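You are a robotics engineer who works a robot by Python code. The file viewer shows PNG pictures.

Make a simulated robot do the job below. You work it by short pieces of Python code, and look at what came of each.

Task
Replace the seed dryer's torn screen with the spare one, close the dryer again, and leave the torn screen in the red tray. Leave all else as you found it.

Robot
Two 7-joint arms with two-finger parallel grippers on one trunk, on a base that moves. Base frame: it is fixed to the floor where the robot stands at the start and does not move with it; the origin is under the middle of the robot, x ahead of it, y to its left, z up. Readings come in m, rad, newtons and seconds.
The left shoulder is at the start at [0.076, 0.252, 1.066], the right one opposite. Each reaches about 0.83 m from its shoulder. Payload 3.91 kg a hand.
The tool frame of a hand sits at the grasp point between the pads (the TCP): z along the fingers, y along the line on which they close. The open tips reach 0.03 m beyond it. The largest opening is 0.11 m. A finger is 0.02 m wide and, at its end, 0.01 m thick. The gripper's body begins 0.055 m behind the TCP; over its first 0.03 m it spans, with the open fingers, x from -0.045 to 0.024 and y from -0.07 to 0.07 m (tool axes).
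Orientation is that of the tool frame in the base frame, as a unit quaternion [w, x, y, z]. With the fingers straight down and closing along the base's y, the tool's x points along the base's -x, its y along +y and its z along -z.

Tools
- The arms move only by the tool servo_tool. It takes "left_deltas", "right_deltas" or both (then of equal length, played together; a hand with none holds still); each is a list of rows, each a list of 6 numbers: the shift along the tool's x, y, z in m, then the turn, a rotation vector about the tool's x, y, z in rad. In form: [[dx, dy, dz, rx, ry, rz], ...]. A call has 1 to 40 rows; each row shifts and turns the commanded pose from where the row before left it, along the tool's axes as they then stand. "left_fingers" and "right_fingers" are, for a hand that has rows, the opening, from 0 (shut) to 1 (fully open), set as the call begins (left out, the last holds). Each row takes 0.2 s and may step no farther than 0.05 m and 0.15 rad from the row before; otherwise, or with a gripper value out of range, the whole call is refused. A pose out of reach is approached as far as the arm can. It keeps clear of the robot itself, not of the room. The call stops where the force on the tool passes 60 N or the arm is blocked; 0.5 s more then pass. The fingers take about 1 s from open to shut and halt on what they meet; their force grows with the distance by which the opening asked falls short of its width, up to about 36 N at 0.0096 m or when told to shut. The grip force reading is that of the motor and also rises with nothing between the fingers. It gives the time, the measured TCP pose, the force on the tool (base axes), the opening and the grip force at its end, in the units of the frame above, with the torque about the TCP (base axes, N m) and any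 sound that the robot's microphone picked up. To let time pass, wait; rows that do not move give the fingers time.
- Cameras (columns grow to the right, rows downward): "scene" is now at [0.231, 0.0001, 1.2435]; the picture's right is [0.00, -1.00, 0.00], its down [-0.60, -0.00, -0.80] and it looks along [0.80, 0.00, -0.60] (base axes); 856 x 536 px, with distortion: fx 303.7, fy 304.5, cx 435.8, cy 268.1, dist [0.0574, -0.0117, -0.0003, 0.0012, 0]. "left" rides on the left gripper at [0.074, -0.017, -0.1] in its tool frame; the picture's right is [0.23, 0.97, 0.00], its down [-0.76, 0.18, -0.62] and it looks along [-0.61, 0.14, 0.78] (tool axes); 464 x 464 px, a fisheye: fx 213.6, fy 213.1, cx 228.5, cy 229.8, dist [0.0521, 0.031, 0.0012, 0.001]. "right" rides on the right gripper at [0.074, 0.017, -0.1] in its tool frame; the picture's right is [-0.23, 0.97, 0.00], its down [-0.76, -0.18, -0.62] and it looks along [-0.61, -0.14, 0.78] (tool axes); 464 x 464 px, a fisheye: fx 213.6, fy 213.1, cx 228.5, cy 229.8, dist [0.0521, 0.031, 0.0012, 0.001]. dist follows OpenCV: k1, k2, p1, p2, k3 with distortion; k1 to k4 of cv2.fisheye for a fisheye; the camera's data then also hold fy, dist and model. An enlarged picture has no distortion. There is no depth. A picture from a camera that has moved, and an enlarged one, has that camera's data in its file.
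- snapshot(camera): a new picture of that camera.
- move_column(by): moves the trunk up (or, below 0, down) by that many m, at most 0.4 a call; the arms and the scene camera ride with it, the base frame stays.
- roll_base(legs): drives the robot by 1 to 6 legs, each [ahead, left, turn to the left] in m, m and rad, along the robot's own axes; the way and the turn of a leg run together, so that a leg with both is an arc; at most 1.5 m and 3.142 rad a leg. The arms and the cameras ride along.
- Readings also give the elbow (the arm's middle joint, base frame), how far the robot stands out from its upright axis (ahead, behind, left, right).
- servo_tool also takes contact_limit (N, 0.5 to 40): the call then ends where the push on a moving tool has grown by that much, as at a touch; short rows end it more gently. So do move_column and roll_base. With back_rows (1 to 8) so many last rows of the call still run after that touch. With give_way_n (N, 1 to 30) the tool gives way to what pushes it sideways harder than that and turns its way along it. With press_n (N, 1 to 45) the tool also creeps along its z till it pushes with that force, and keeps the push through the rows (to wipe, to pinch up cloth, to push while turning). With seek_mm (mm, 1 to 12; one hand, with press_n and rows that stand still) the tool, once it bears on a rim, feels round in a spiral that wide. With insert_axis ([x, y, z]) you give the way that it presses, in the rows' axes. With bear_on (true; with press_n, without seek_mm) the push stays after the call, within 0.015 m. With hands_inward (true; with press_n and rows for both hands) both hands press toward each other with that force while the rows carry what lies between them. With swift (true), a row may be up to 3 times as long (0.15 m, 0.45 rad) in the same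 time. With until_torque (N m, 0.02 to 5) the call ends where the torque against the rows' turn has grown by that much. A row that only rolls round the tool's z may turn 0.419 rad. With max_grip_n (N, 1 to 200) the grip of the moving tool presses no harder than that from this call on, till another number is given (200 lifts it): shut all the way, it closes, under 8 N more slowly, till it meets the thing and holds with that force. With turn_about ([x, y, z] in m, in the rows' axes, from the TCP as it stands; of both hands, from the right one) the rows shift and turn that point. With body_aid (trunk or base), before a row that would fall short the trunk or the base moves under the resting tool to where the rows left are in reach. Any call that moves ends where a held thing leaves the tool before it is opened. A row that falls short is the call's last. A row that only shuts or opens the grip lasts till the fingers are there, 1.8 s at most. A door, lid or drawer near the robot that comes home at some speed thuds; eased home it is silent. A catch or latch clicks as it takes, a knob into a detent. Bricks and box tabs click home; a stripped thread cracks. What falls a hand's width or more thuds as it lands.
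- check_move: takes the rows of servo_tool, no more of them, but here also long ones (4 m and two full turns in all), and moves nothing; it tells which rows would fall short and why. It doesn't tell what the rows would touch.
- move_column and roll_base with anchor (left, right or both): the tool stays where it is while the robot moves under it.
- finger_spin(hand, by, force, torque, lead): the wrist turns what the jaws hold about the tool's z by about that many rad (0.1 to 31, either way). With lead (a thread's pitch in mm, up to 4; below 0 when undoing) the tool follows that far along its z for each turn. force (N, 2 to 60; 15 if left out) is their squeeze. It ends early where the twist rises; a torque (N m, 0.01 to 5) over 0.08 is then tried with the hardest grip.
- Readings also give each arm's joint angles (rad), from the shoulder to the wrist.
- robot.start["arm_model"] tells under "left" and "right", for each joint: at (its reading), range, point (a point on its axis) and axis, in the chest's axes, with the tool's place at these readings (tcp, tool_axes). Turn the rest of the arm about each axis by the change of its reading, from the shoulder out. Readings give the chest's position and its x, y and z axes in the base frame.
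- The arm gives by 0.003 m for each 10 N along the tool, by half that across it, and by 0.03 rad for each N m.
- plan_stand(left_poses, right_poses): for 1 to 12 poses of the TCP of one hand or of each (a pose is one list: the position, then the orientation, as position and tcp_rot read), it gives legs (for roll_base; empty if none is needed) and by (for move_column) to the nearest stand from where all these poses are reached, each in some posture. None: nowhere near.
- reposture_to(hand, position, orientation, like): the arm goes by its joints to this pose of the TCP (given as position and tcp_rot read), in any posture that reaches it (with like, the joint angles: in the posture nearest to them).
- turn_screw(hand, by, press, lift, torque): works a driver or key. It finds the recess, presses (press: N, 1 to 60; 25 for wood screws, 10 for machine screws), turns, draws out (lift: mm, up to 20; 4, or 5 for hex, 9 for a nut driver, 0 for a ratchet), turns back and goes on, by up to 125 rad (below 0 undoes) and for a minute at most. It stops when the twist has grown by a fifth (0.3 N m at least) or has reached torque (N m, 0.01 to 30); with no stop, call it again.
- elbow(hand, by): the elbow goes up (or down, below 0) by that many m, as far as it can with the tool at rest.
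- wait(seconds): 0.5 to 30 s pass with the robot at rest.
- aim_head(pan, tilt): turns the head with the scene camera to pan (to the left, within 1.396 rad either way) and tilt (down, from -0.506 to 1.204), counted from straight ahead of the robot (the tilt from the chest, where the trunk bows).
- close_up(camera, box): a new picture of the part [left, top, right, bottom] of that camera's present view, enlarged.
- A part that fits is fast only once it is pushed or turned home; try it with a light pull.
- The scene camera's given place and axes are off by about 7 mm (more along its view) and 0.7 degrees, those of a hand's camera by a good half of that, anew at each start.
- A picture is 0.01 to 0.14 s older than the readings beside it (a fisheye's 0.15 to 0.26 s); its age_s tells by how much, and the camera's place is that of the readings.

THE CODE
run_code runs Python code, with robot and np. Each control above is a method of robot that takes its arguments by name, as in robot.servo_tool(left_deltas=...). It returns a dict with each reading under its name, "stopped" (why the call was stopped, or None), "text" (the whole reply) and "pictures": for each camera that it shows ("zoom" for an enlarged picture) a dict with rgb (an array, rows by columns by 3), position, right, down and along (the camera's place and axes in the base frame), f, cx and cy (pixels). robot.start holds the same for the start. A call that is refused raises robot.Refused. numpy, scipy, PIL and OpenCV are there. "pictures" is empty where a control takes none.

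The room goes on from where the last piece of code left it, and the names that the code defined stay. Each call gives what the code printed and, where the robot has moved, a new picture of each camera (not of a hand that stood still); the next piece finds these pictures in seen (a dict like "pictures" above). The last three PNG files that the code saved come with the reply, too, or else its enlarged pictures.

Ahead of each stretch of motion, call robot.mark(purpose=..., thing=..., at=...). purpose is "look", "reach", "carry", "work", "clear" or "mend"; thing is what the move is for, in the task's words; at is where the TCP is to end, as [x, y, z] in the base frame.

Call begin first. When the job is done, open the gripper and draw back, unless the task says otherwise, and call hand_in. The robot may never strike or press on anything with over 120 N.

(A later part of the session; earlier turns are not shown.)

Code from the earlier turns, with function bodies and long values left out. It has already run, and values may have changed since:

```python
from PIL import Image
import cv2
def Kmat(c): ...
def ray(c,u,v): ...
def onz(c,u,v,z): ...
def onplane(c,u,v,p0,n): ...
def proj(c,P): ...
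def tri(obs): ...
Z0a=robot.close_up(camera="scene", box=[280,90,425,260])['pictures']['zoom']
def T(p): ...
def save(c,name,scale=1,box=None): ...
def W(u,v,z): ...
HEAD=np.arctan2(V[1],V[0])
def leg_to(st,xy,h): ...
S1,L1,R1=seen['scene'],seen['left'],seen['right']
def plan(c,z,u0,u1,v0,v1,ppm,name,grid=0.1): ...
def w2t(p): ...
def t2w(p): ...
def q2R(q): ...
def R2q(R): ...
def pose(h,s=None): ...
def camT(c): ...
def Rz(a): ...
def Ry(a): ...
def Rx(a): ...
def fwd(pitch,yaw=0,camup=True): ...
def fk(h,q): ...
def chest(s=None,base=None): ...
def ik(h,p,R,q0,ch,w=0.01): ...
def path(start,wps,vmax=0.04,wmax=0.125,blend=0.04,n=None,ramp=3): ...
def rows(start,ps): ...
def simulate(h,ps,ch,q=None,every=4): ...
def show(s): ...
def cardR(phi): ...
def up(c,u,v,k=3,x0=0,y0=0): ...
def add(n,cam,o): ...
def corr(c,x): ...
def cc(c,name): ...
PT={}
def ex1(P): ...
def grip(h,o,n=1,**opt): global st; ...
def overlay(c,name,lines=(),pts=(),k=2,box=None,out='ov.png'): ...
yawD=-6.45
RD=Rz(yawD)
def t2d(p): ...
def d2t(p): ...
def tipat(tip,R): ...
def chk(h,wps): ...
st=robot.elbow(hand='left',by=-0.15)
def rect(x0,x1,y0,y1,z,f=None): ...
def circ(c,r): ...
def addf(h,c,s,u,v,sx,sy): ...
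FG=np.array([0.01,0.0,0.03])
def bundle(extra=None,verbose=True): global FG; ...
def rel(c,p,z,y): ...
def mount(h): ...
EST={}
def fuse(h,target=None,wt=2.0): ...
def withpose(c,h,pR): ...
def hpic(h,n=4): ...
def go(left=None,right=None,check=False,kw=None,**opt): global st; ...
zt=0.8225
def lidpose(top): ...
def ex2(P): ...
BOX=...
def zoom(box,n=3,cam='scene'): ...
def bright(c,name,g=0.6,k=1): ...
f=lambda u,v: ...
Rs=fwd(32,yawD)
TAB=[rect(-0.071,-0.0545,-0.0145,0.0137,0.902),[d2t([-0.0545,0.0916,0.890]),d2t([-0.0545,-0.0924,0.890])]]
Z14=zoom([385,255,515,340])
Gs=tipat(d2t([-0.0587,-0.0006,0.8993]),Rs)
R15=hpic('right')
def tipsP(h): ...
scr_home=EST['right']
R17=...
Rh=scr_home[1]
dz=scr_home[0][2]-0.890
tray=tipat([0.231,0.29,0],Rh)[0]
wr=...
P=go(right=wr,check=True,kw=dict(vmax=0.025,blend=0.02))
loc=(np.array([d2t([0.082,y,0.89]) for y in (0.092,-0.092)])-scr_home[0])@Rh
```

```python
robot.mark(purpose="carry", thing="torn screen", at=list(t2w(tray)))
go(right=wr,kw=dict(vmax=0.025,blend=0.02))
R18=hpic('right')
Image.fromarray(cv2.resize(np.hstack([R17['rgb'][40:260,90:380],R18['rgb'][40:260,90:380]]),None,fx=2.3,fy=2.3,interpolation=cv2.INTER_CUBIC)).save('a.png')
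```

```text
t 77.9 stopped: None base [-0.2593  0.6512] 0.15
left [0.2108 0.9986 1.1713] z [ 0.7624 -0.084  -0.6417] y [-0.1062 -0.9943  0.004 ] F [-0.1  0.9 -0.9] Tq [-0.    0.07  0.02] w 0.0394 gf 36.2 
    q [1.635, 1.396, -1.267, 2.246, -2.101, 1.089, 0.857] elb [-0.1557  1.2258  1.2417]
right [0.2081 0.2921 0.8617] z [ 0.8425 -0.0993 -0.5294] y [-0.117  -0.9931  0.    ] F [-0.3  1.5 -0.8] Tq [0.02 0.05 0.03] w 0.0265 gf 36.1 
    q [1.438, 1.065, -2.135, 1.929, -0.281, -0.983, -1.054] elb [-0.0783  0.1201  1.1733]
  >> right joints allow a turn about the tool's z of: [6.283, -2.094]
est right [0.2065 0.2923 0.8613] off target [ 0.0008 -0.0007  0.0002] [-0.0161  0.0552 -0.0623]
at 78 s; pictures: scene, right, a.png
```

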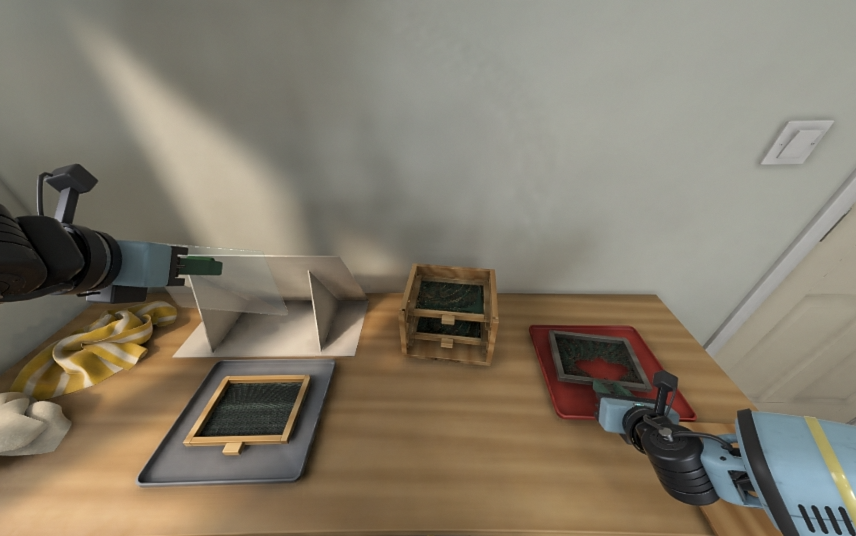

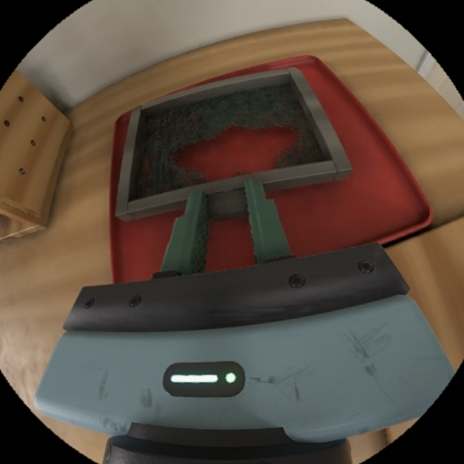

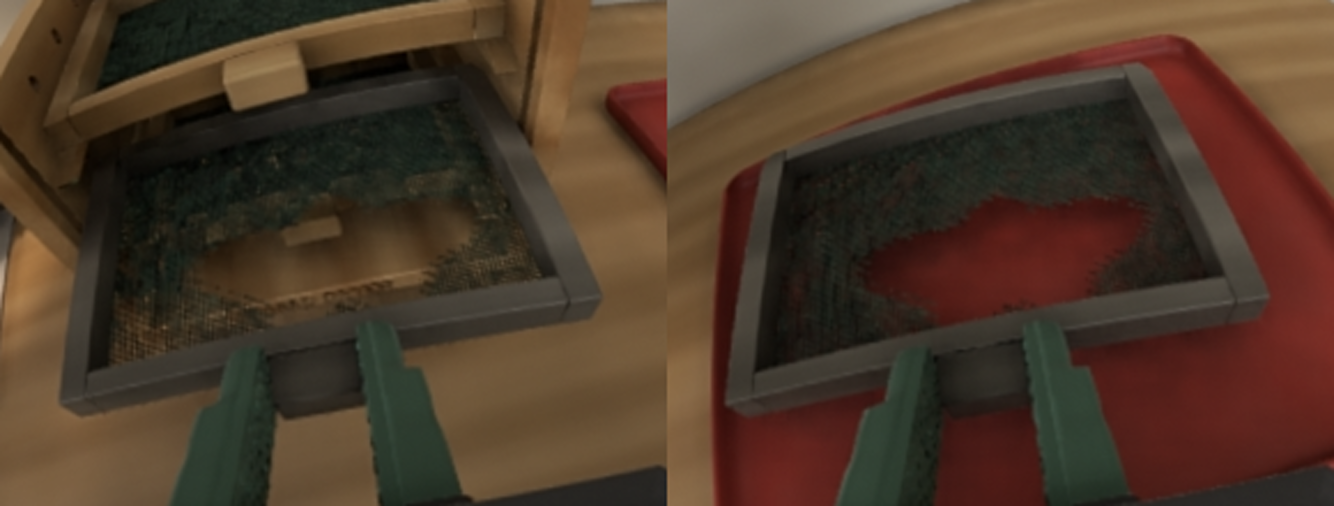

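```python
go(right=[(tray+[0,0,-0.005],Rh)],kw=dict(vmax=0.002,ramp=1),contact_limit=3)
print(EST['right'][0][2]-dz)
R19=hpic('right')
Z19=zoom([520,315,710,435]); bright(Z19,'a.png',0.7)
Z19b=zoom([385,290,515,372]); bright(Z19b,'b.png',0.7,1.5)
```

```text
t 80.2 stopped: stopped in row 8 (right hand): the force on the tool changed by as much as was asked; the commanded pose now lies on the row's line, as far along as the tool got base [-0.2593  0.6512] 0.15
left [0.2106 0.9988 1.1711] z [ 0.7624 -0.084  -0.6417] y [-0.1062 -0.9943  0.004 ] F [ 0.1  0.3 -1.7] Tq [ 0.01  0.04 -0.05] w 0.0394 gf 36.0 
    q [1.635, 1.396, -1.267, 2.246, -2.101, 1.089, 0.857] elb [-0.1557  1.2258  1.2417]
right [0.2061 0.2939 0.85  ] z [ 0.8439 -0.0967 -0.5277] y [-0.115  -0.9934 -0.0019] F [-0.1 -0.3  0.6] Tq [0.05 0.06 0.02] w 0.0265 gf 35.7 
    q [1.405, 1.045, -2.129, 1.901, -0.307, -0.988, -1.028] elb [-0.0721  0.124   1.1649]
  >> right joints allow a turn about the tool's z of: [6.283, -2.269]
  >> stopped in row 8 (right hand): the force on the tool changed by as much as was asked; the commanded pose now lies on the row's line, as far along as the tool got
est right [0.2054 0.2936 0.8494] off target [-0.0003  0.0006  0.0033] [ 0.0318 -0.1084 -0.0172]
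0.8238190766732101
at 80 s; pictures: scene, right, a.png, b.png
```

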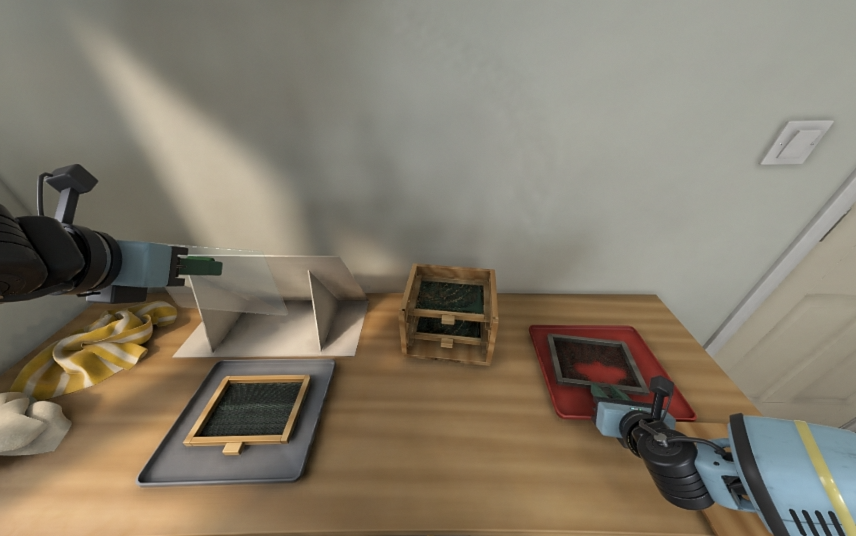

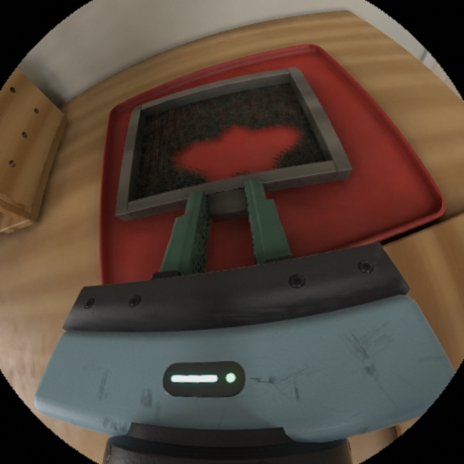

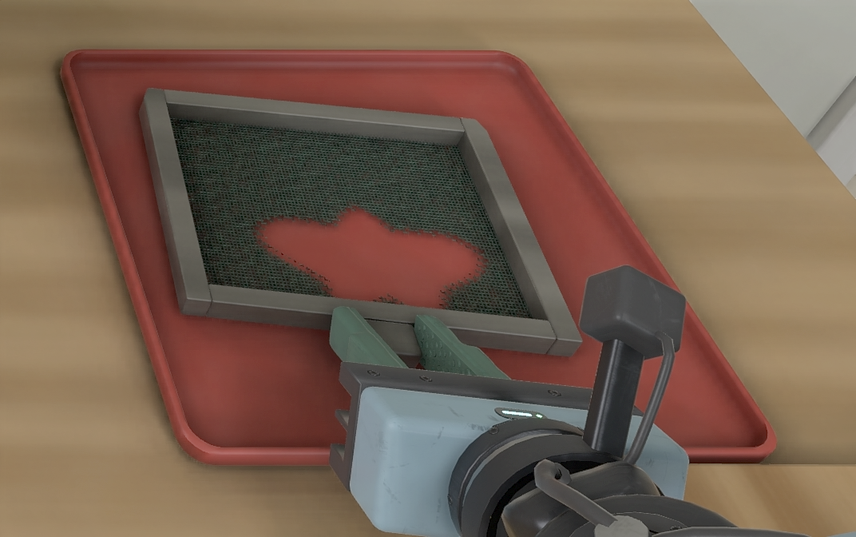

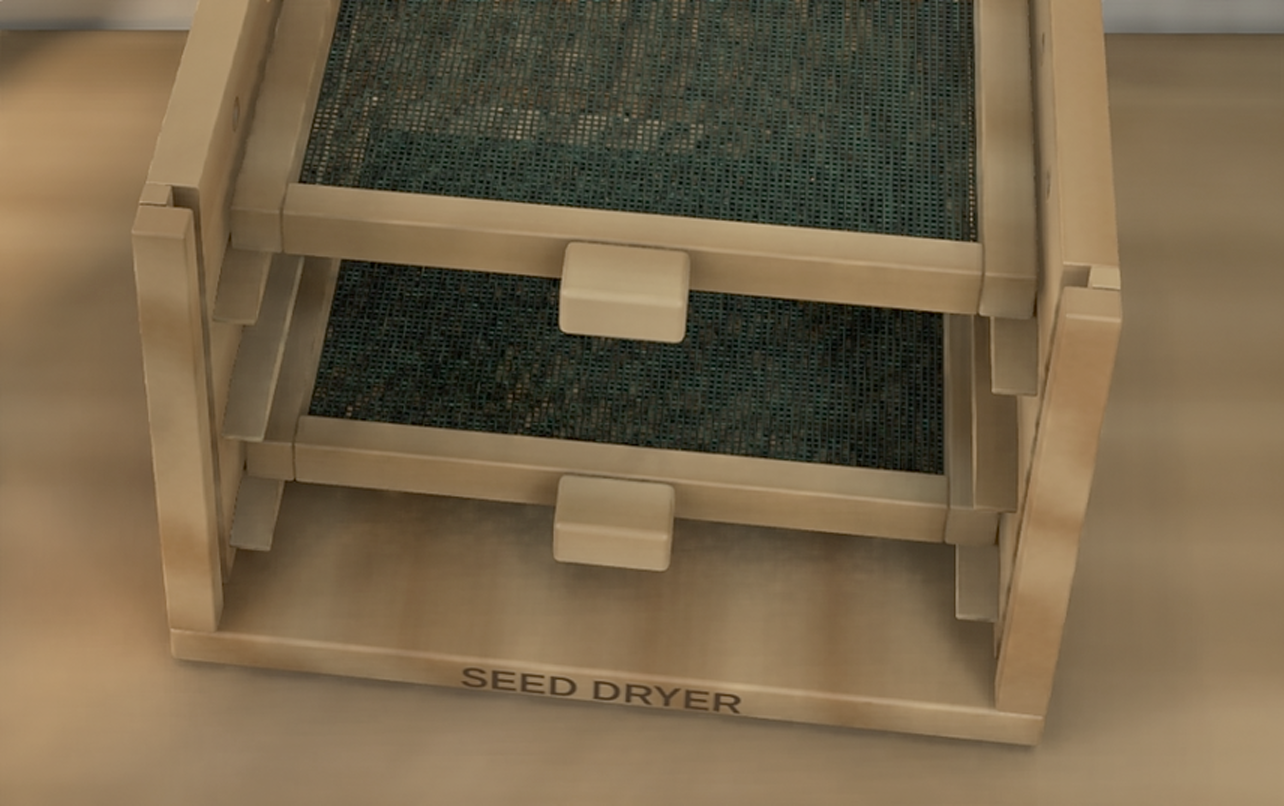

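```python
pT=EST['right'][0].copy()
wr=[(pT-0.04*Rh[:,2]+[0,0,0.015],Rh),([0.14,0.42,0.93],fwd(32,-6))]
robot.mark(purpose="clear", thing="torn screen", at=list(t2w(wr[-1][0])))
grip('right',0.46)
go(right=wr,kw=dict(vmax=0.03,blend=0.02))
print(st['stands out'])
print('sill',tri([(cc(Z0c_,'scene'),u,v) for Z0c_,u,v in [(Z0a,120,58),(S1,79,302)]]))
def asif(b,wps):
    x,y,hh=st['robot x, y, heading']; b0=w2t([x,y,0]); dR=Rz(np.degrees(hh-HEAD)-b[2])
    return [(dR@(np.array(p)-[b[0],b[1],0])+b0,dR@R) for p,R in wps]
Rsp=fwd(32,0); Gsp=tipat([0.121,1.0095,0.8335],Rsp)
seq=[(Gsp[0]+[-0.03,0,0.04],Rsp),Gsp,(Gsp[0]+[0,0,0.07],Rsp),(scr_home[0]-0.195*RD[:,0],Rh),scr_home]
for b in [(-0.34,0.88,15),(-0.34,0.88,0),(-0.36,0.86,15),(-0.34,0.84,20),(-0.34,0.9,8)]:
    print(b); chk('right',asif(b,seq))
```

```text
t 80.8 stopped: None base [-0.2593  0.6512] 0.15
left [0.2106 0.9987 1.1713] z [ 0.7624 -0.084  -0.6417] y [-0.1062 -0.9943  0.004 ] F [-0.4  0.1 -1. ] Tq [ 0.03  0.03 -0.01] w 0.0394 gf 35.8 
    q [1.635, 1.396, -1.267, 2.246, -2.101, 1.089, 0.857] elb [-0.1557  1.2258  1.2417]
right [0.2062 0.2939 0.85  ] z [ 0.8435 -0.0924 -0.529 ] y [-0.1094 -0.994  -0.0009] F [-0.2 -0.4  0. ] Tq [-0.    0.01 -0.01] w 0.0509 gf 0.1 
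    q [1.407, 1.049, -2.131, 1.899, -0.314, -0.977, -1.028] elb [-0.071   0.1234  1.1644]
  >> right joints allow a turn about the tool's z of: [6.283, -2.269]
t 83.0 stopped: None base [-0.2593  0.6512] 0.15
left [0.2106 0.9987 1.1713] z [ 0.7624 -0.084  -0.6417] y [-0.1062 -0.9943  0.004 ] F [ 0.9 -0.2 -1.9] Tq [-0.02  0.06 -0.04] w 0.0394 gf 35.8 
    q [1.634, 1.396, -1.269, 2.244, -2.103, 1.089, 0.859] elb [-0.1565  1.2246  1.2409]
right [0.14   0.4189 0.9284] z [ 0.8391 -0.0861 -0.5372] y [-0.1019 -0.9948  0.0003] F [-0.1  0.1 -0.7] Tq [-0.04 -0.   -0.02] w 0.0509 gf 0.1 
    q [1.424, 0.897, -2.058, 2.316, -0.133, -1.491, -1.196] elb [-0.0339  0.1536  1.1564]
  >> right joints allow a turn about the tool's z of: [5.934, -2.094]
est right [0.1398 0.4195 0.9291] off target [-0.0002 -0.0005 -0.0009] [0.0086 0.161  0.0856]
[0.502, 0.28, 0.645, 0.57]
sill (array([0.1927, 1.6087, 0.9553]), [7.31249171520412e-05, 7.312491715180378e-05])
(-0.34, 0.88, 15)
every row is in reach
(-0.34, 0.88, 0)
every row is in reach
(-0.36, 0.86, 15)
every row is in reach
(-0.34, 0.84, 20)
every row is in reach
(-0.34, 0.9, 8)
every row is in reach
at 83 s; pictures: scene, right
```

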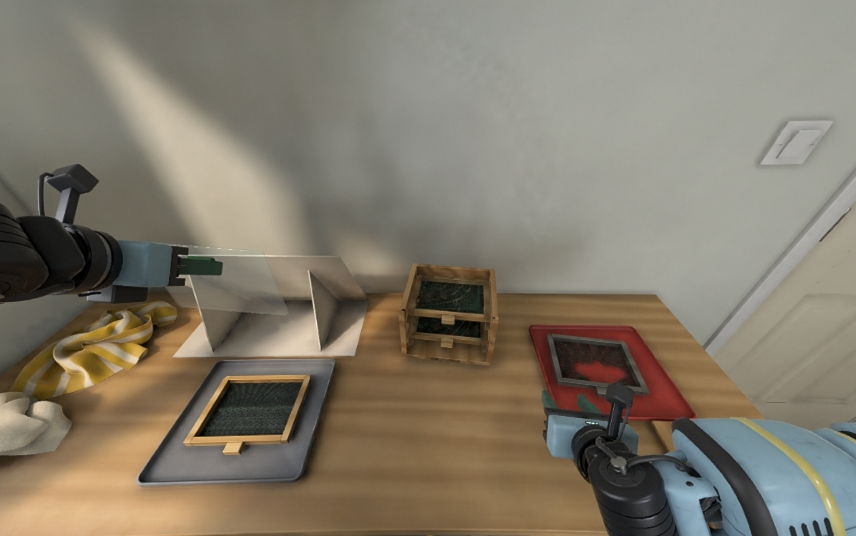

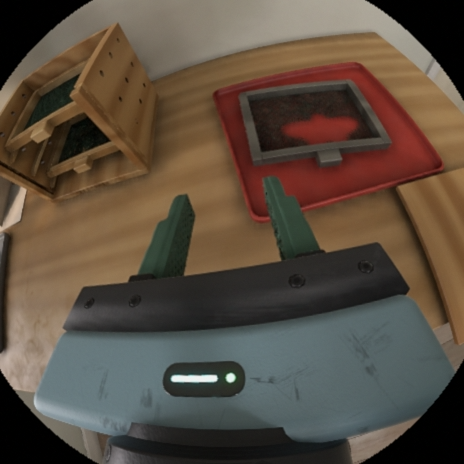

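```python
B1=(-0.2593,0.6512,0.15)
robot.mark(purpose="reach", thing="spare screen", at=list(t2w(Gsp[0])))
st=robot.roll_base(legs=[leg_to(st,t2w([-0.34,0.88,0]),HEAD+np.radians(8))]); show(st)
fuse('left'); fuse('right')
Z20=zoom([300,335,480,450]); bright(Z20,'a.png',0.8,1.5)
simulate('right',path(EST['right'],seq),chest())
```

```text
t 86.0 stopped: None base [-0.3374  0.8759] 7.66
left [0.0809 1.2865 1.1688] z [ 0.7681  0.0173 -0.6401] y [ 0.0253 -0.9997  0.0035] F [ 0.6  0.1 -1. ] Tq [-0.03  0.08 -0.02] w 0.0394 gf 35.4 
    q [1.634, 1.396, -1.269, 2.244, -2.103, 1.089, 0.859] elb [-0.3141  1.4607  1.247 ]
right [0.0883 0.7011 0.9286] z [ 0.8454  0.031  -0.5332] y [ 0.0358 -0.9994 -0.0013] F [ 0.2 -0.5  0.8] Tq [ 0.04  0.06 -0.01] w 0.0509 gf 0.0 
    q [1.424, 0.901, -2.059, 2.316, -0.133, -1.489, -1.194] elb [-0.0463  0.4149  1.1568]
3 [0.08  0.818 0.913] [ 1.33  0.5  -1.95  2.14 -0.03 -1.72 -1.18] err 0.0000 elb [0.   0.53 1.11]
7 [0.068 0.975 0.893] [ 1.23  0.03 -1.86  1.69  0.05 -1.76 -1.21] err 0.0000 elb [-0.01  0.69  1.07]
11 [0.096 0.996 0.91 ] [ 1.27 -0.02 -1.81  1.6   0.1  -1.71 -1.26] err 0.0000 elb [-0.01  0.7   1.08]
15 [0.104 0.846 0.918] [ 1.31  0.41 -1.86  2.01  0.04 -1.74 -1.2 ] err 0.0000 elb [0.01 0.56 1.1 ]
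19 [0.112 0.687 0.916] [ 1.36  0.88 -1.97  2.22 -0.09 -1.53 -1.16] err 0.0000 elb [-0.05  0.42  1.14]
23 [0.23  0.631 0.916] [ 1.47  0.93 -1.93  1.89  0.03 -1.13 -1.24] err 0.0000 elb [-0.05  0.41  1.17]
26 [0.309 0.622 0.916] [ 1.51  0.82 -1.91  1.58  0.13 -0.93 -1.31] err 0.0000 elb [-0.02  0.44  1.17]
at 86 s; pictures: scene, right, left, a.png
```

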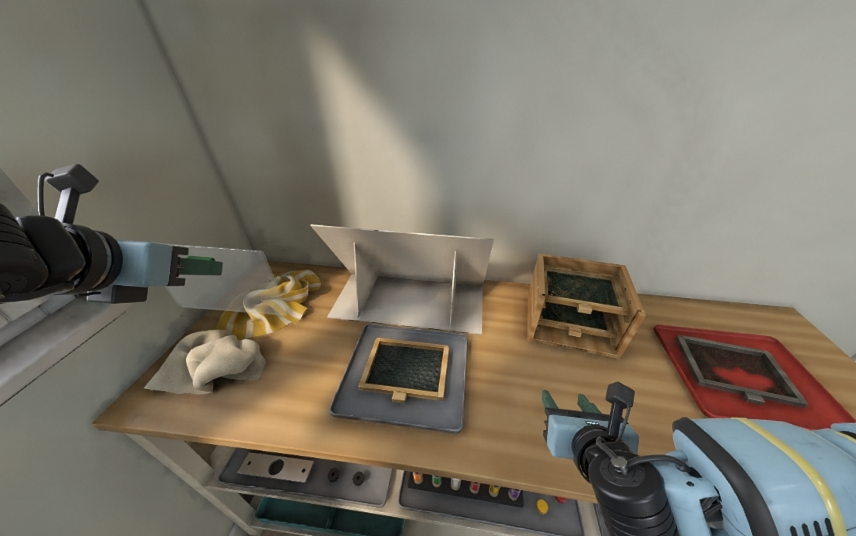

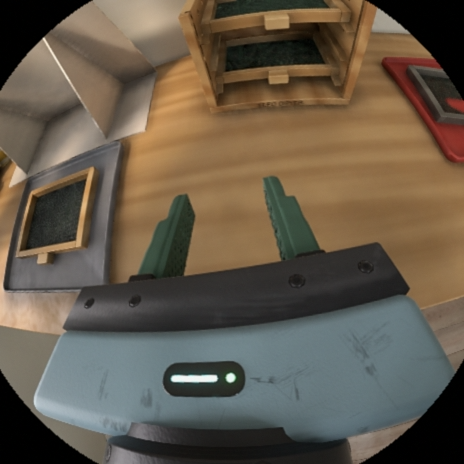

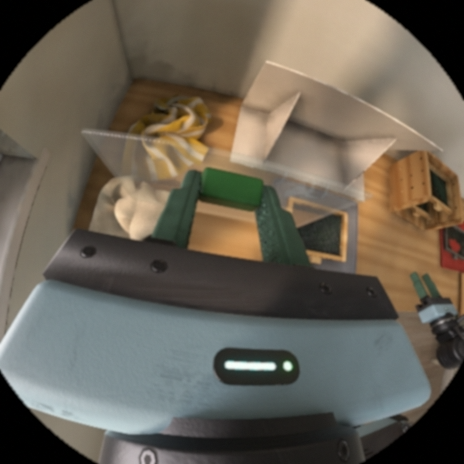

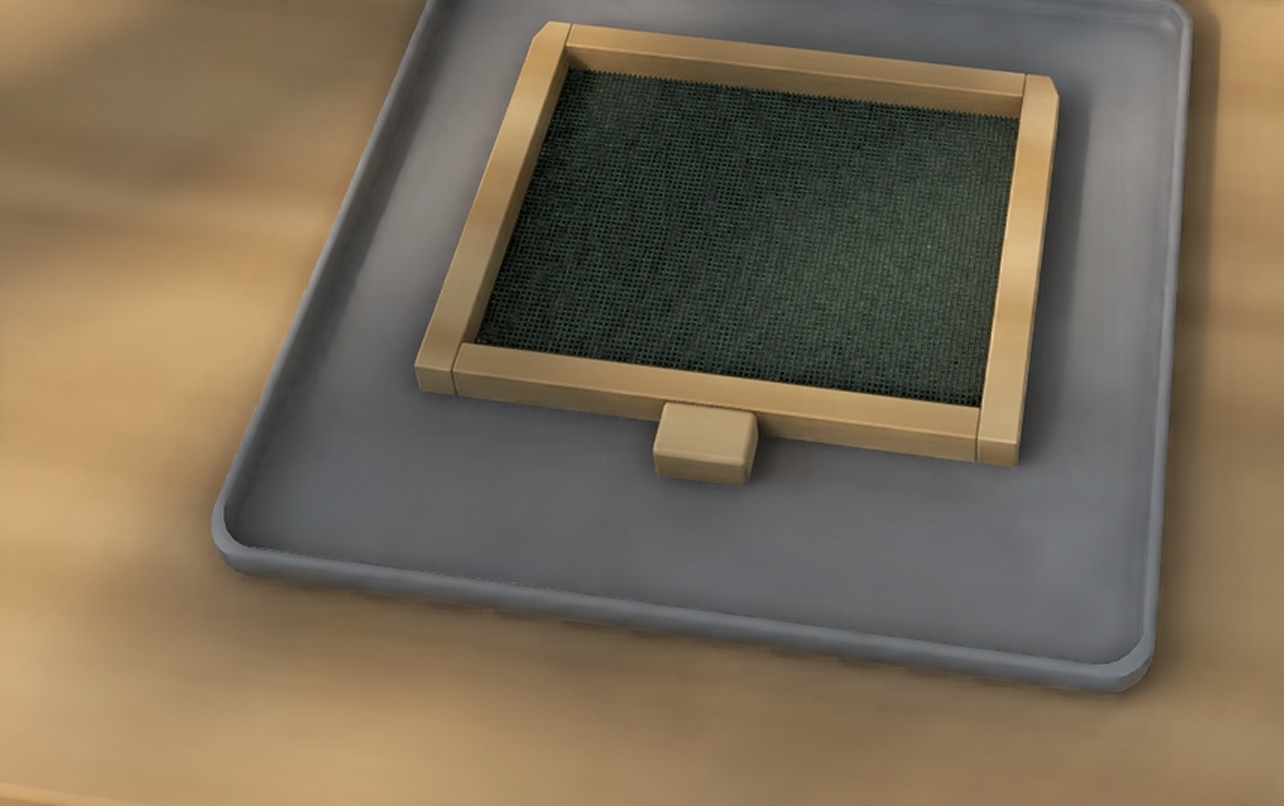

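```python
c=cc(Z20,'scene'); f=lambda u,v:up(Z20,u,v,1.5)[1:]
zs=0.8238+0.0135
Q={n:onz(c,*f(u,v),zs) for n,(u,v) in dict(FL=(415,366),FR=(1021,441),jFL=(451,371),jFR=(978,436),jBL=(571,24),jBR=(1026,74),tL=(665,402),tR=(757,413)).items()}
for n in Q: print(n,Q[n])
d=(Q['jBL']+Q['jBR']-Q['jFL']-Q['jFR'])/2; e=Q['FL']-Q['FR']; print(np.degrees(np.arctan2(d[1],d[0])),np.degrees(np.arctan2(-e[0],e[1])),d)
print(PT['spFL'],PT['spFR'])
# grasp = same place on the screen as with the torn one
rel_p=t2d(scr_home[0])-np.array([-0.0545,-0.0004,0.890]); print(rel_p)
mid=(Q['FL']+Q['FR'])/2; mid[2]=0.8238
Gsp=(mid+rel_p*[1,0,1],fwd(32,0)); print(Gsp[0])
go(right=[(Gsp[0]+[-0.03,-0.02,0.05],Gsp[1]),(Gsp[0]+[-0.025,0,0.025],Gsp[1])],kw=dict(vmax=0.035,blend=0.02))
R21=hpic('right')
def scr_lines(mid,R):
    g=lambda p: mid+R@np.array(p)
    return [[g([0.131,0.0915,0.0135]),g([0,0.0915,0.0135]),g([0,-0.0915,0.0135]),g([0.131,-0.0915,0.0135]),g([0.136,-0.0865,0.0135]),g([0.136,0.0865,0.0135]),g([0.131,0.0915,0.0135])],rect(-0.0165,0,-0.014,0.014,0.012,g)]
overlay(R21,'right',scr_lines(mid,np.eye(3)),tipsP('right'),4,(80,20,380,250),'a.png')
overlay(R19,'right',scr_lines(R19['tcp'][0]-RD@rel_p,RD),[],4,(80,20,380,250),'b.png')
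```

```text
FL [0.1236 1.1016 0.8373]
FR [0.1249 0.9186 0.8373]
jFL [0.1235 1.0903 0.8373]
jFR [0.1247 0.9313 0.8373]
jBL [0.2565 1.0912 0.8373]
jBR [0.2571 0.9321 0.8373]
tL [0.1226 1.0245 0.8373]
tR [0.1229 0.9968 0.8373]
0.37279557355890514 0.41895311321988576 [0.1327 0.0009 0.    ]
[0.1245 1.1021 0.8359] [0.1252 0.9179 0.8358]
[-0.029   0.0009  0.0256]
[0.0952 1.0101 0.8494]
t 88.8 stopped: None base [-0.3374  0.8761] 7.66
left [0.0808 1.2863 1.169 ] z [ 0.7681  0.0173 -0.6401] y [ 0.0253 -0.9997  0.0035] F [-0.1 -0.1 -1.6] Tq [-0.    0.04  0.01] w 0.0394 gf 35.9 
    q [1.635, 1.396, -1.267, 2.246, -2.101, 1.089, 0.857] elb [-0.3149  1.4598  1.2427]
right [0.0692 1.0108 0.8735] z [ 0.8471  0.0015 -0.5314] y [ 0.0032 -1.      0.0023] F [1.  0.1 0. ] Tq [-0.01 -0.01 -0.02] w 0.0509 gf 0.0 
    q [1.192, -0.084, -1.857, 1.511, 0.051, -1.702, -1.215] elb [-0.0266  0.7207  1.0583]
  >> right joints allow a turn about the tool's z of: [2.967, -1.92]
est right [0.0693 1.0103 0.8738] off target [-0.0009  0.0002 -0.0006] [-0.0938  0.0847  0.0729]
at 89 s; pictures: scene, right, a.png, b.png
```

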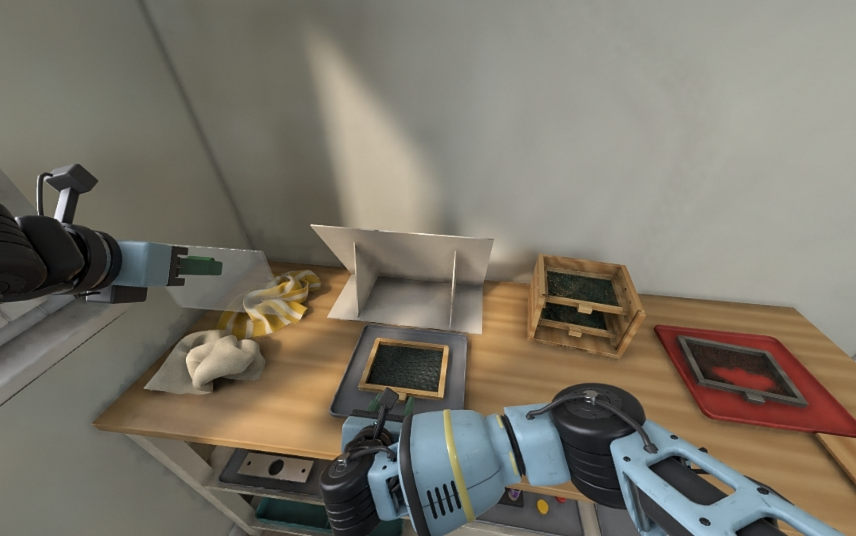

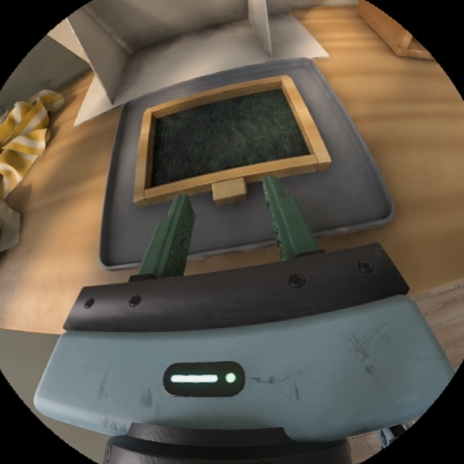

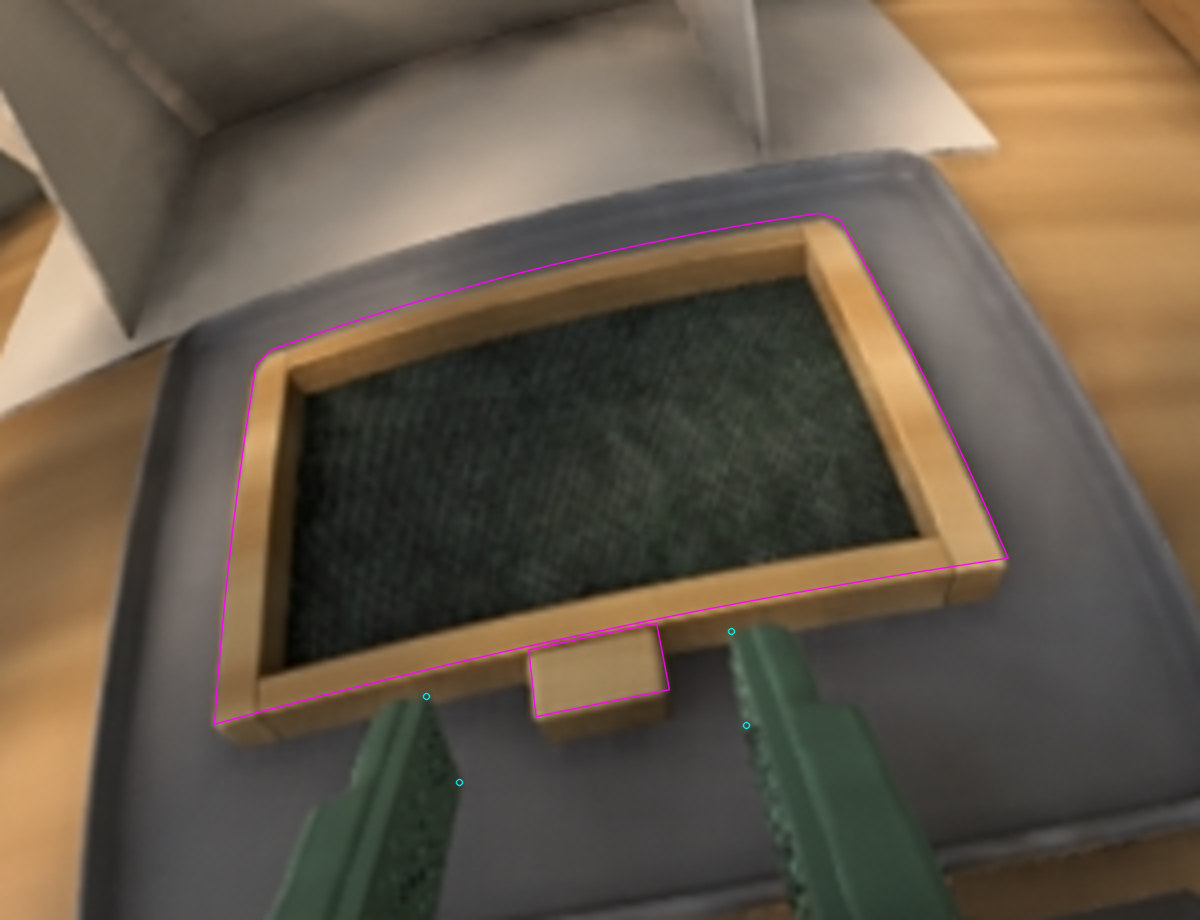

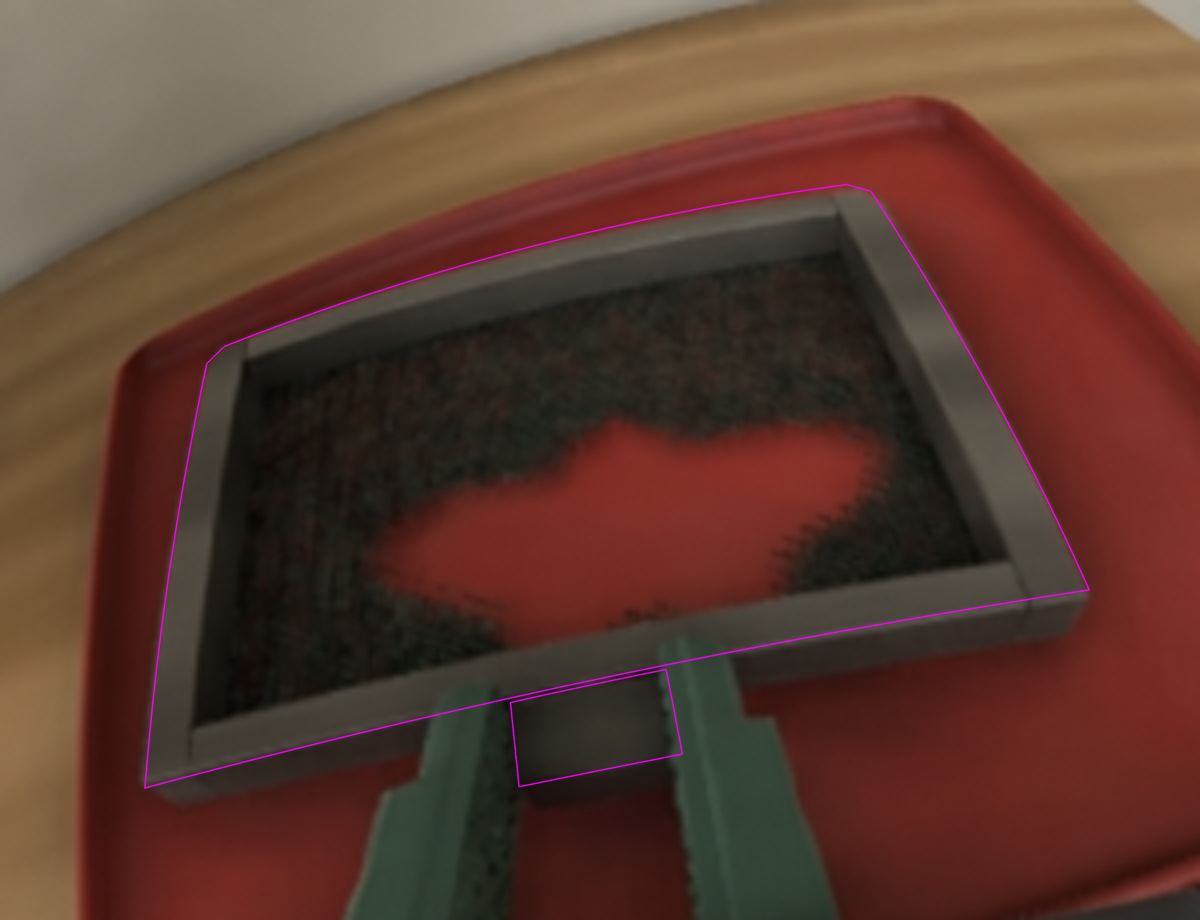

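```python
G=(Gsp[0]+[-0.0003,0,0.0005],fwd(32,0.3))
go(right=[(G[0]+[-0.008,0,0.003],G[1]),G],kw=dict(vmax=0.01,blend=0.005))
if np.linalg.norm(st['right_contact_force'])<3:
    grip('right',0.0); fuse('right',EST['right'],3); sp_grip=EST['right']
R22=hpic('right')
overlay(R22,'right',scr_lines(R22['tcp'][0]-Rz(0.3)@rel_p,Rz(0.3)),[],4,(80,20,380,250),'a.png')
```

```text
t 90.4 stopped: None base [-0.3374  0.8761] 7.66
left [0.0809 1.2862 1.169 ] z [ 0.7681  0.0173 -0.6401] y [ 0.0253 -0.9997  0.0035] F [ 0.5 -0.6 -2.3] Tq [0.01 0.04 0.03] w 0.0394 gf 36.0 
    q [1.635, 1.396, -1.267, 2.246, -2.101, 1.089, 0.857] elb [-0.3149  1.4598  1.2427]
right [0.0956 1.0121 0.8508] z [ 0.8463  0.0035 -0.5328] y [ 0.0048 -1.      0.0011] F [ 0.4 -0.3  0. ] Tq [-0.    0.01 -0.02] w 0.0509 gf 0.1 
    q [1.18, -0.089, -1.862, 1.389, 0.04, -1.585, -1.213] elb [-0.0297  0.7231  1.0569]
  >> right joints allow a turn about the tool's z of: [3.142, -2.094]
est right [0.0952 1.0106 0.8503] off target [0.0003 0.0005 0.0004] [-0.0356  0.0955 -0.0248]
t 91.2 stopped: None base [-0.3374  0.8761] 7.66
left [0.0808 1.2863 1.169 ] z [ 0.7681  0.0173 -0.6401] y [ 0.0253 -0.9997  0.0035] F [ 0.3 -0.6 -1.9] Tq [0.02 0.05 0.  ] w 0.0394 gf 36.6 
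    q [1.635, 1.396, -1.267, 2.246, -2.101, 1.089, 0.857] elb [-0.3149  1.4598  1.2427]
right [0.0947 1.0117 0.8501] z [ 0.8503  0.0041 -0.5263] y [ 0.0052 -1.      0.0006] F [-0.8 -0.1 -0.2] Tq [0.05 0.01 0.  ] w 0.0273 gf 35.5 
    q [1.178, -0.089, -1.868, 1.388, 0.031, -1.588, -1.208] elb [-0.0278  0.725   1.0557]
  >> right joints allow a turn about the tool's z of: [3.142, -2.094]
at 91 s; pictures: scene, right, a.png
```

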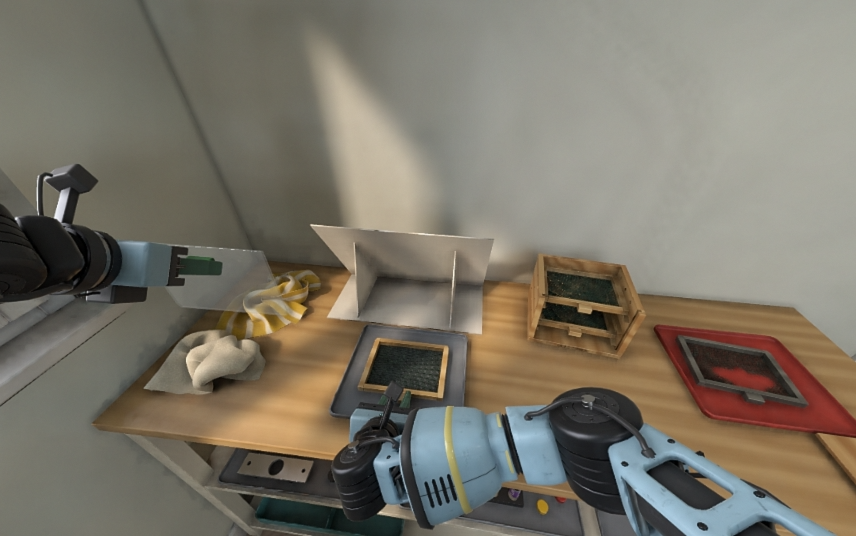

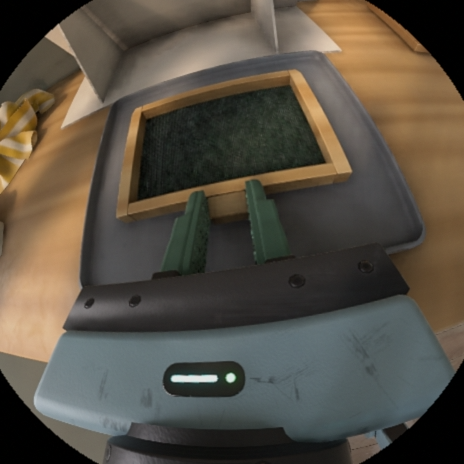

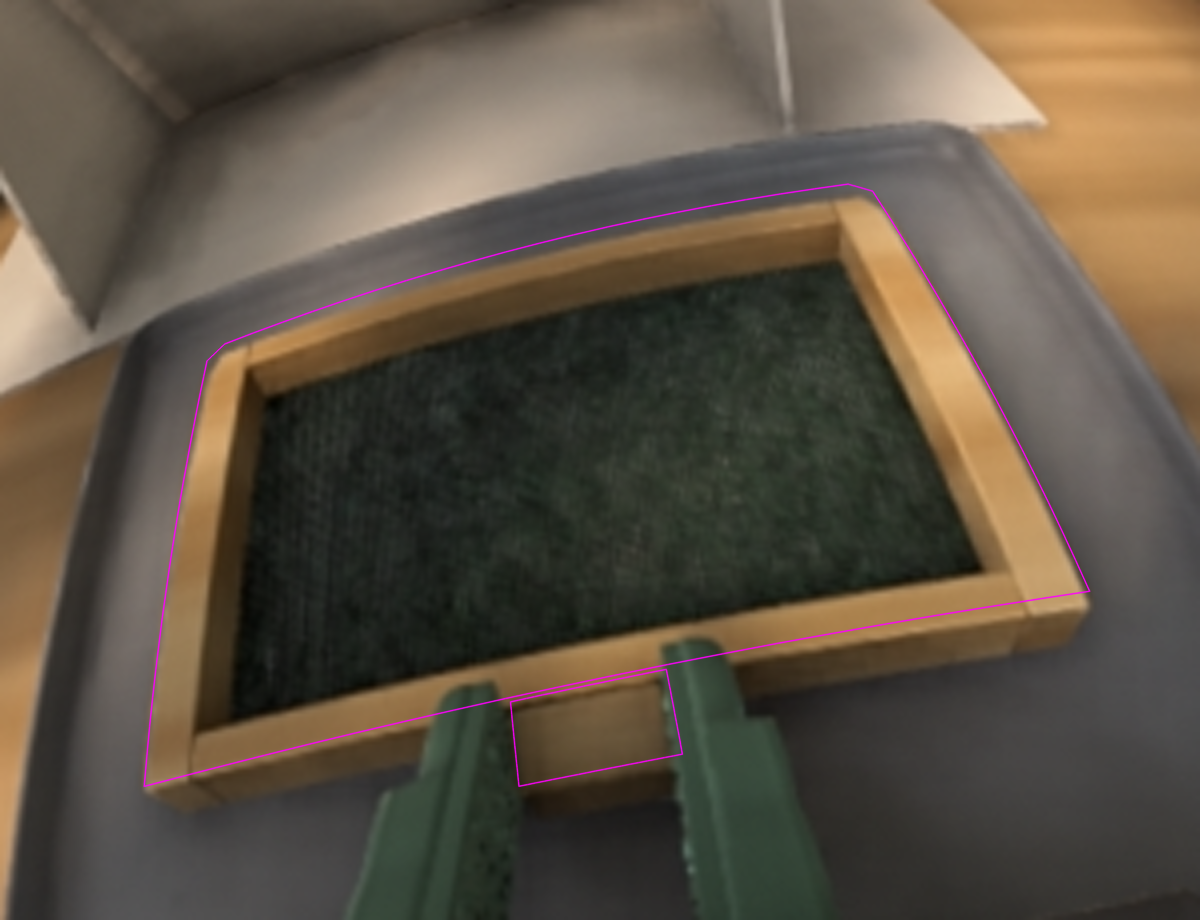

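```python
Rin=fwd(31.8,yawD)
def sp_at(dx,dy=0,dz_=0): return (d2t(np.array([-0.0545,-0.0004,0.890])+rel_p*[1,0,1]+[dx,dy,dz_]),Rin)
robot.mark(purpose="carry", thing="spare screen", at=list(t2w(sp_at(0)[0])))
go(right=[(sp_grip[0]+[0,0,0.05],sp_grip[1]),sp_at(-0.2,0.02,0.006),sp_at(-0.175,0,0.005)],kw=dict(vmax=0.028,blend=0.02))
R23=hpic('right'); print(t2d(EST['right'][0]))
overlay(R23,'right',BOX+scr_lines(R23['tcp'][0]-RD@rel_p,RD),[],3,(30,0,430,290),'a.png')
Z23=zoom([505,270,665,400]); bright(Z23,'b.png',0.8,1.5)
```

```text
t 95.2 stopped: None base [-0.3374  0.8761] 7.66
left [0.081  1.2864 1.1688] z [ 0.7681  0.0173 -0.6401] y [ 0.0253 -0.9997  0.0035] F [-0.6  0.1 -1.5] Tq [-0.02  0.03 -0.02] w 0.0394 gf 35.9 
    q [1.634, 1.396, -1.269, 2.244, -2.103, 1.089, 0.859] elb [-0.3152  1.4632  1.246 ]
right [0.1344 0.6394 0.9199] z [ 0.8443 -0.0965 -0.527 ] y [-0.1175 -0.993  -0.0065] F [-0.1  0.2 -0.3] Tq [0.04 0.06 0.01] w 0.0273 gf 35.6 
    q [1.405, 1.011, -1.979, 2.189, -0.089, -1.375, -1.176] elb [-0.0739  0.3863  1.1622]
  >> right joints allow a turn about the tool's z of: [5.934, -2.094]
est right [0.1345 0.64   0.9195] off target [-0.0001 -0.0006 -0.001 ] [ 0.2005  0.018  -0.143 ]
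[-0.2585 -0.001   0.9195]
at 95 s; pictures: scene, right, a.png, b.png
```

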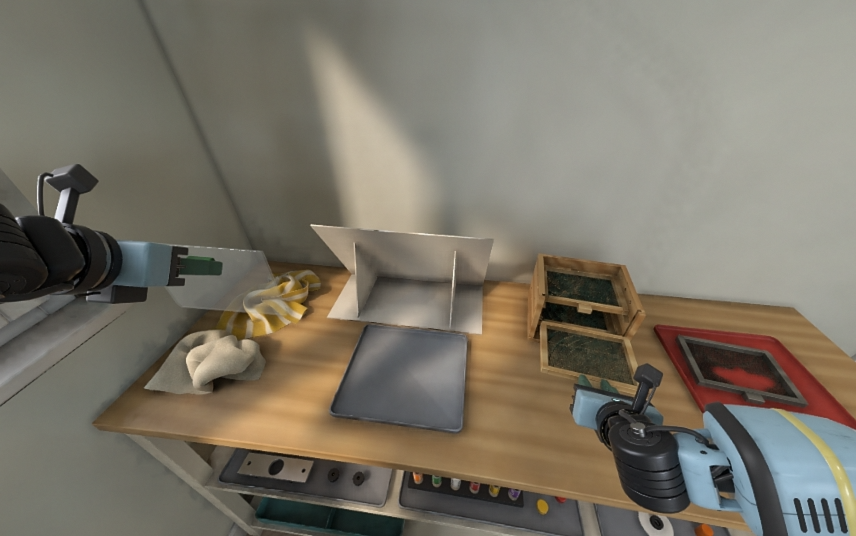

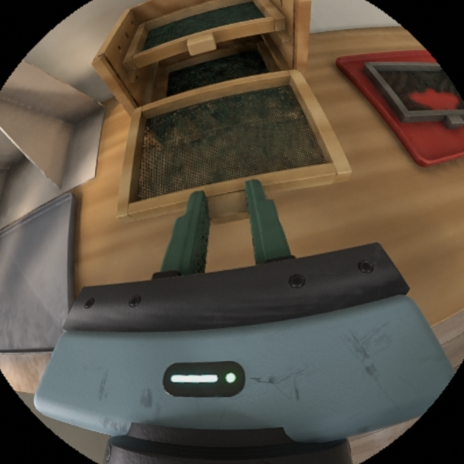

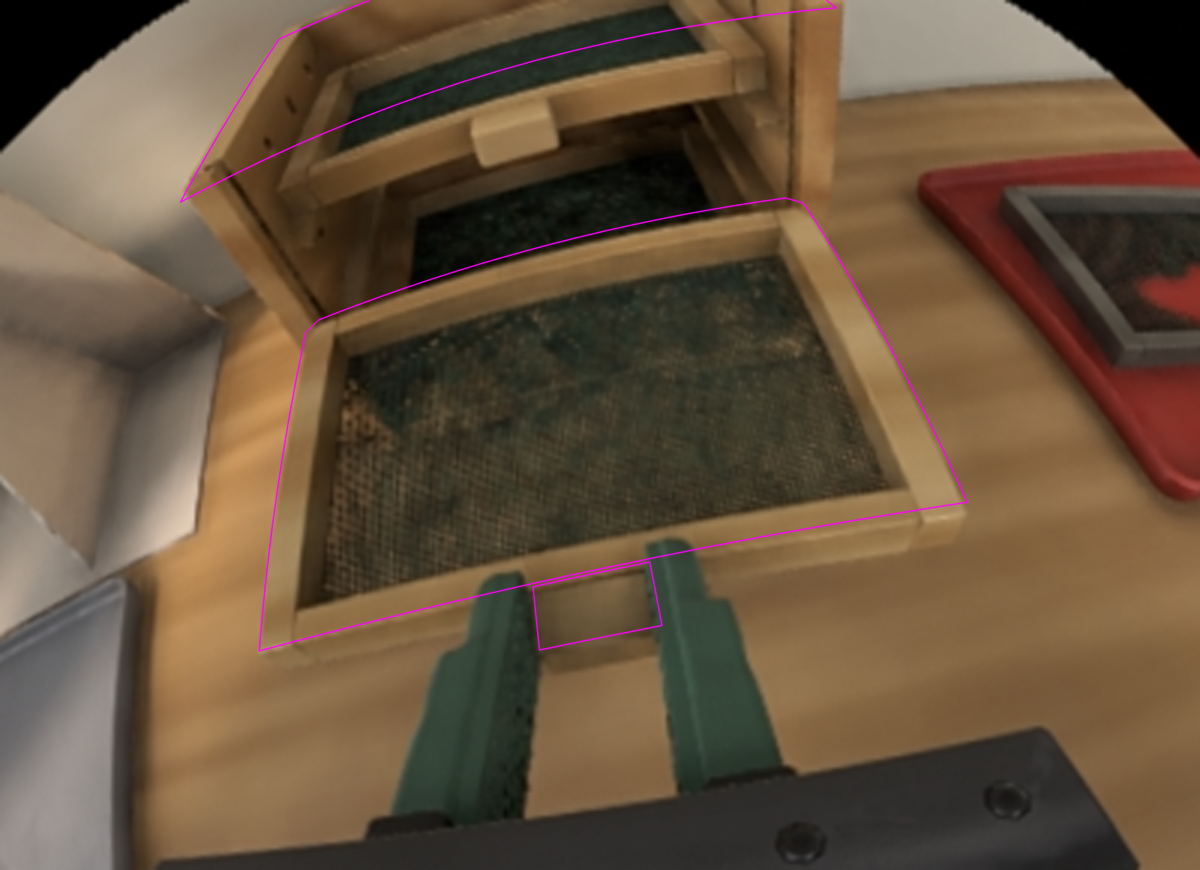

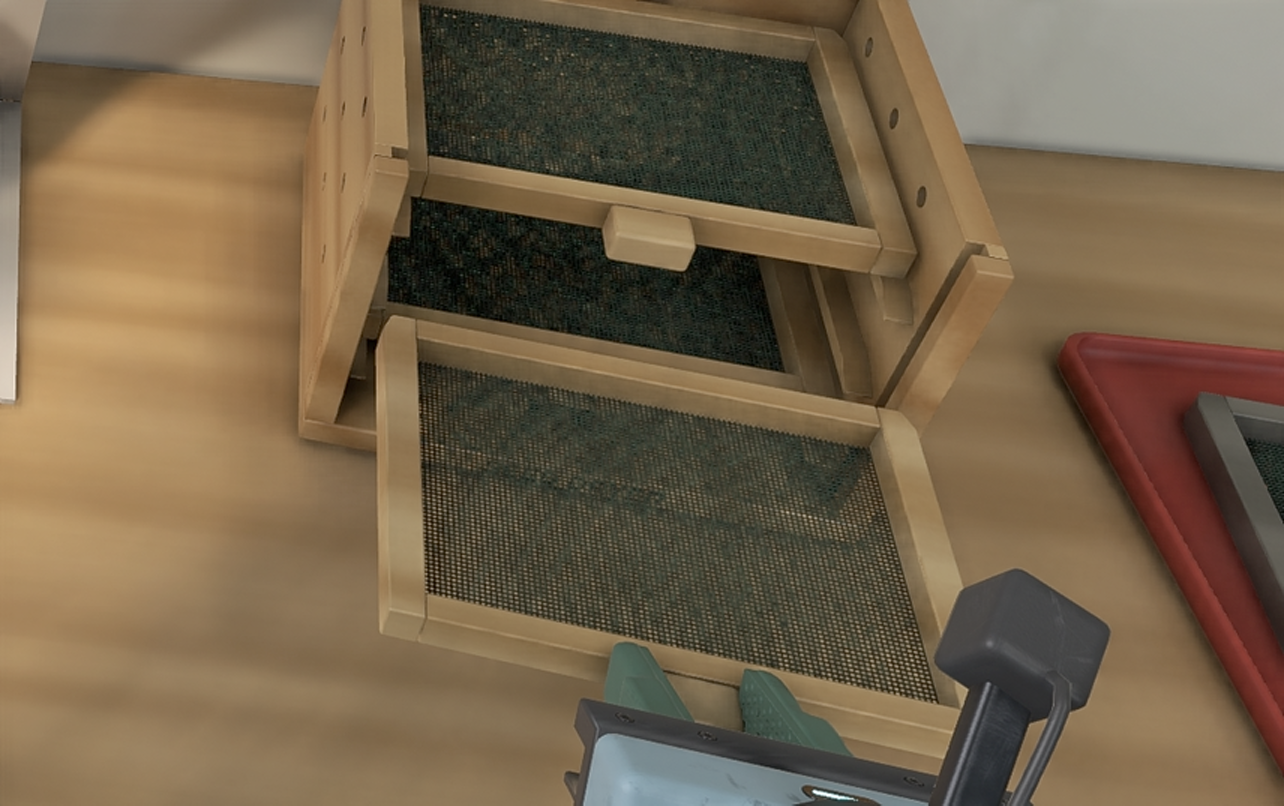

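```python
c=cc(Z23,'scene'); ch=cc(R23,'right'); f=lambda u,v:up(Z23,u,v,1.5)[1:]; g=lambda u,v:up(R23,u,v,3,30,0)[1:]
for n,a,b in [('jBL',(416,319),(336,322)),('jBR',(877,407),(778,211)),('jFL',(425,614),(294,642)),('wFL',(371,170),(183,201)),('wFR',(1016,277),(845,6)),('topjFR',(880,249),(734,57))]:
    p,e=tri([(c,*f(*a)),(ch,*g(*b))]); print(n,t2d(p),np.round(e,4))
for n,a,z in [('jBL',(416,319),0.907),('jBR',(877,407),0.907),('jFL',(425,614),0.907),('wFL',(371,170),0.9674),('wFR',(1016,277),0.9674),('topjFR',(880,249),0.9435),('topjFL',(428,172),0.9435)]: print(n,t2d(onz(c,*f(*a),z)))
```

```text
jBL [-0.0967  0.0776  0.9058] [0.0002 0.0002]
jBR [-0.0945 -0.0845  0.9022] [0.0014 0.0014]
jFL [-0.2286  0.079   0.9061] [0.0003 0.0003]
wFL [-0.0856  0.1054  0.966 ] [0.0008 0.0008]
wFR [-0.0886 -0.1064  0.9678] [0.0012 0.0012]
topjFR [-0.0572 -0.0796  0.9444] [0.0023 0.0023]
jBL [-0.0976  0.0778  0.907 ]
jBR [-0.1002 -0.0802  0.907 ]
jFL [-0.2288  0.0792  0.907 ]
wFL [-0.0883  0.1062  0.9674]
wFR [-0.0882 -0.1054  0.9674]
topjFR [-0.0572 -0.0774  0.9435]
topjFL [-0.056   0.08    0.9435]
at 95 s; pictures: none, as the robot has not moved
```

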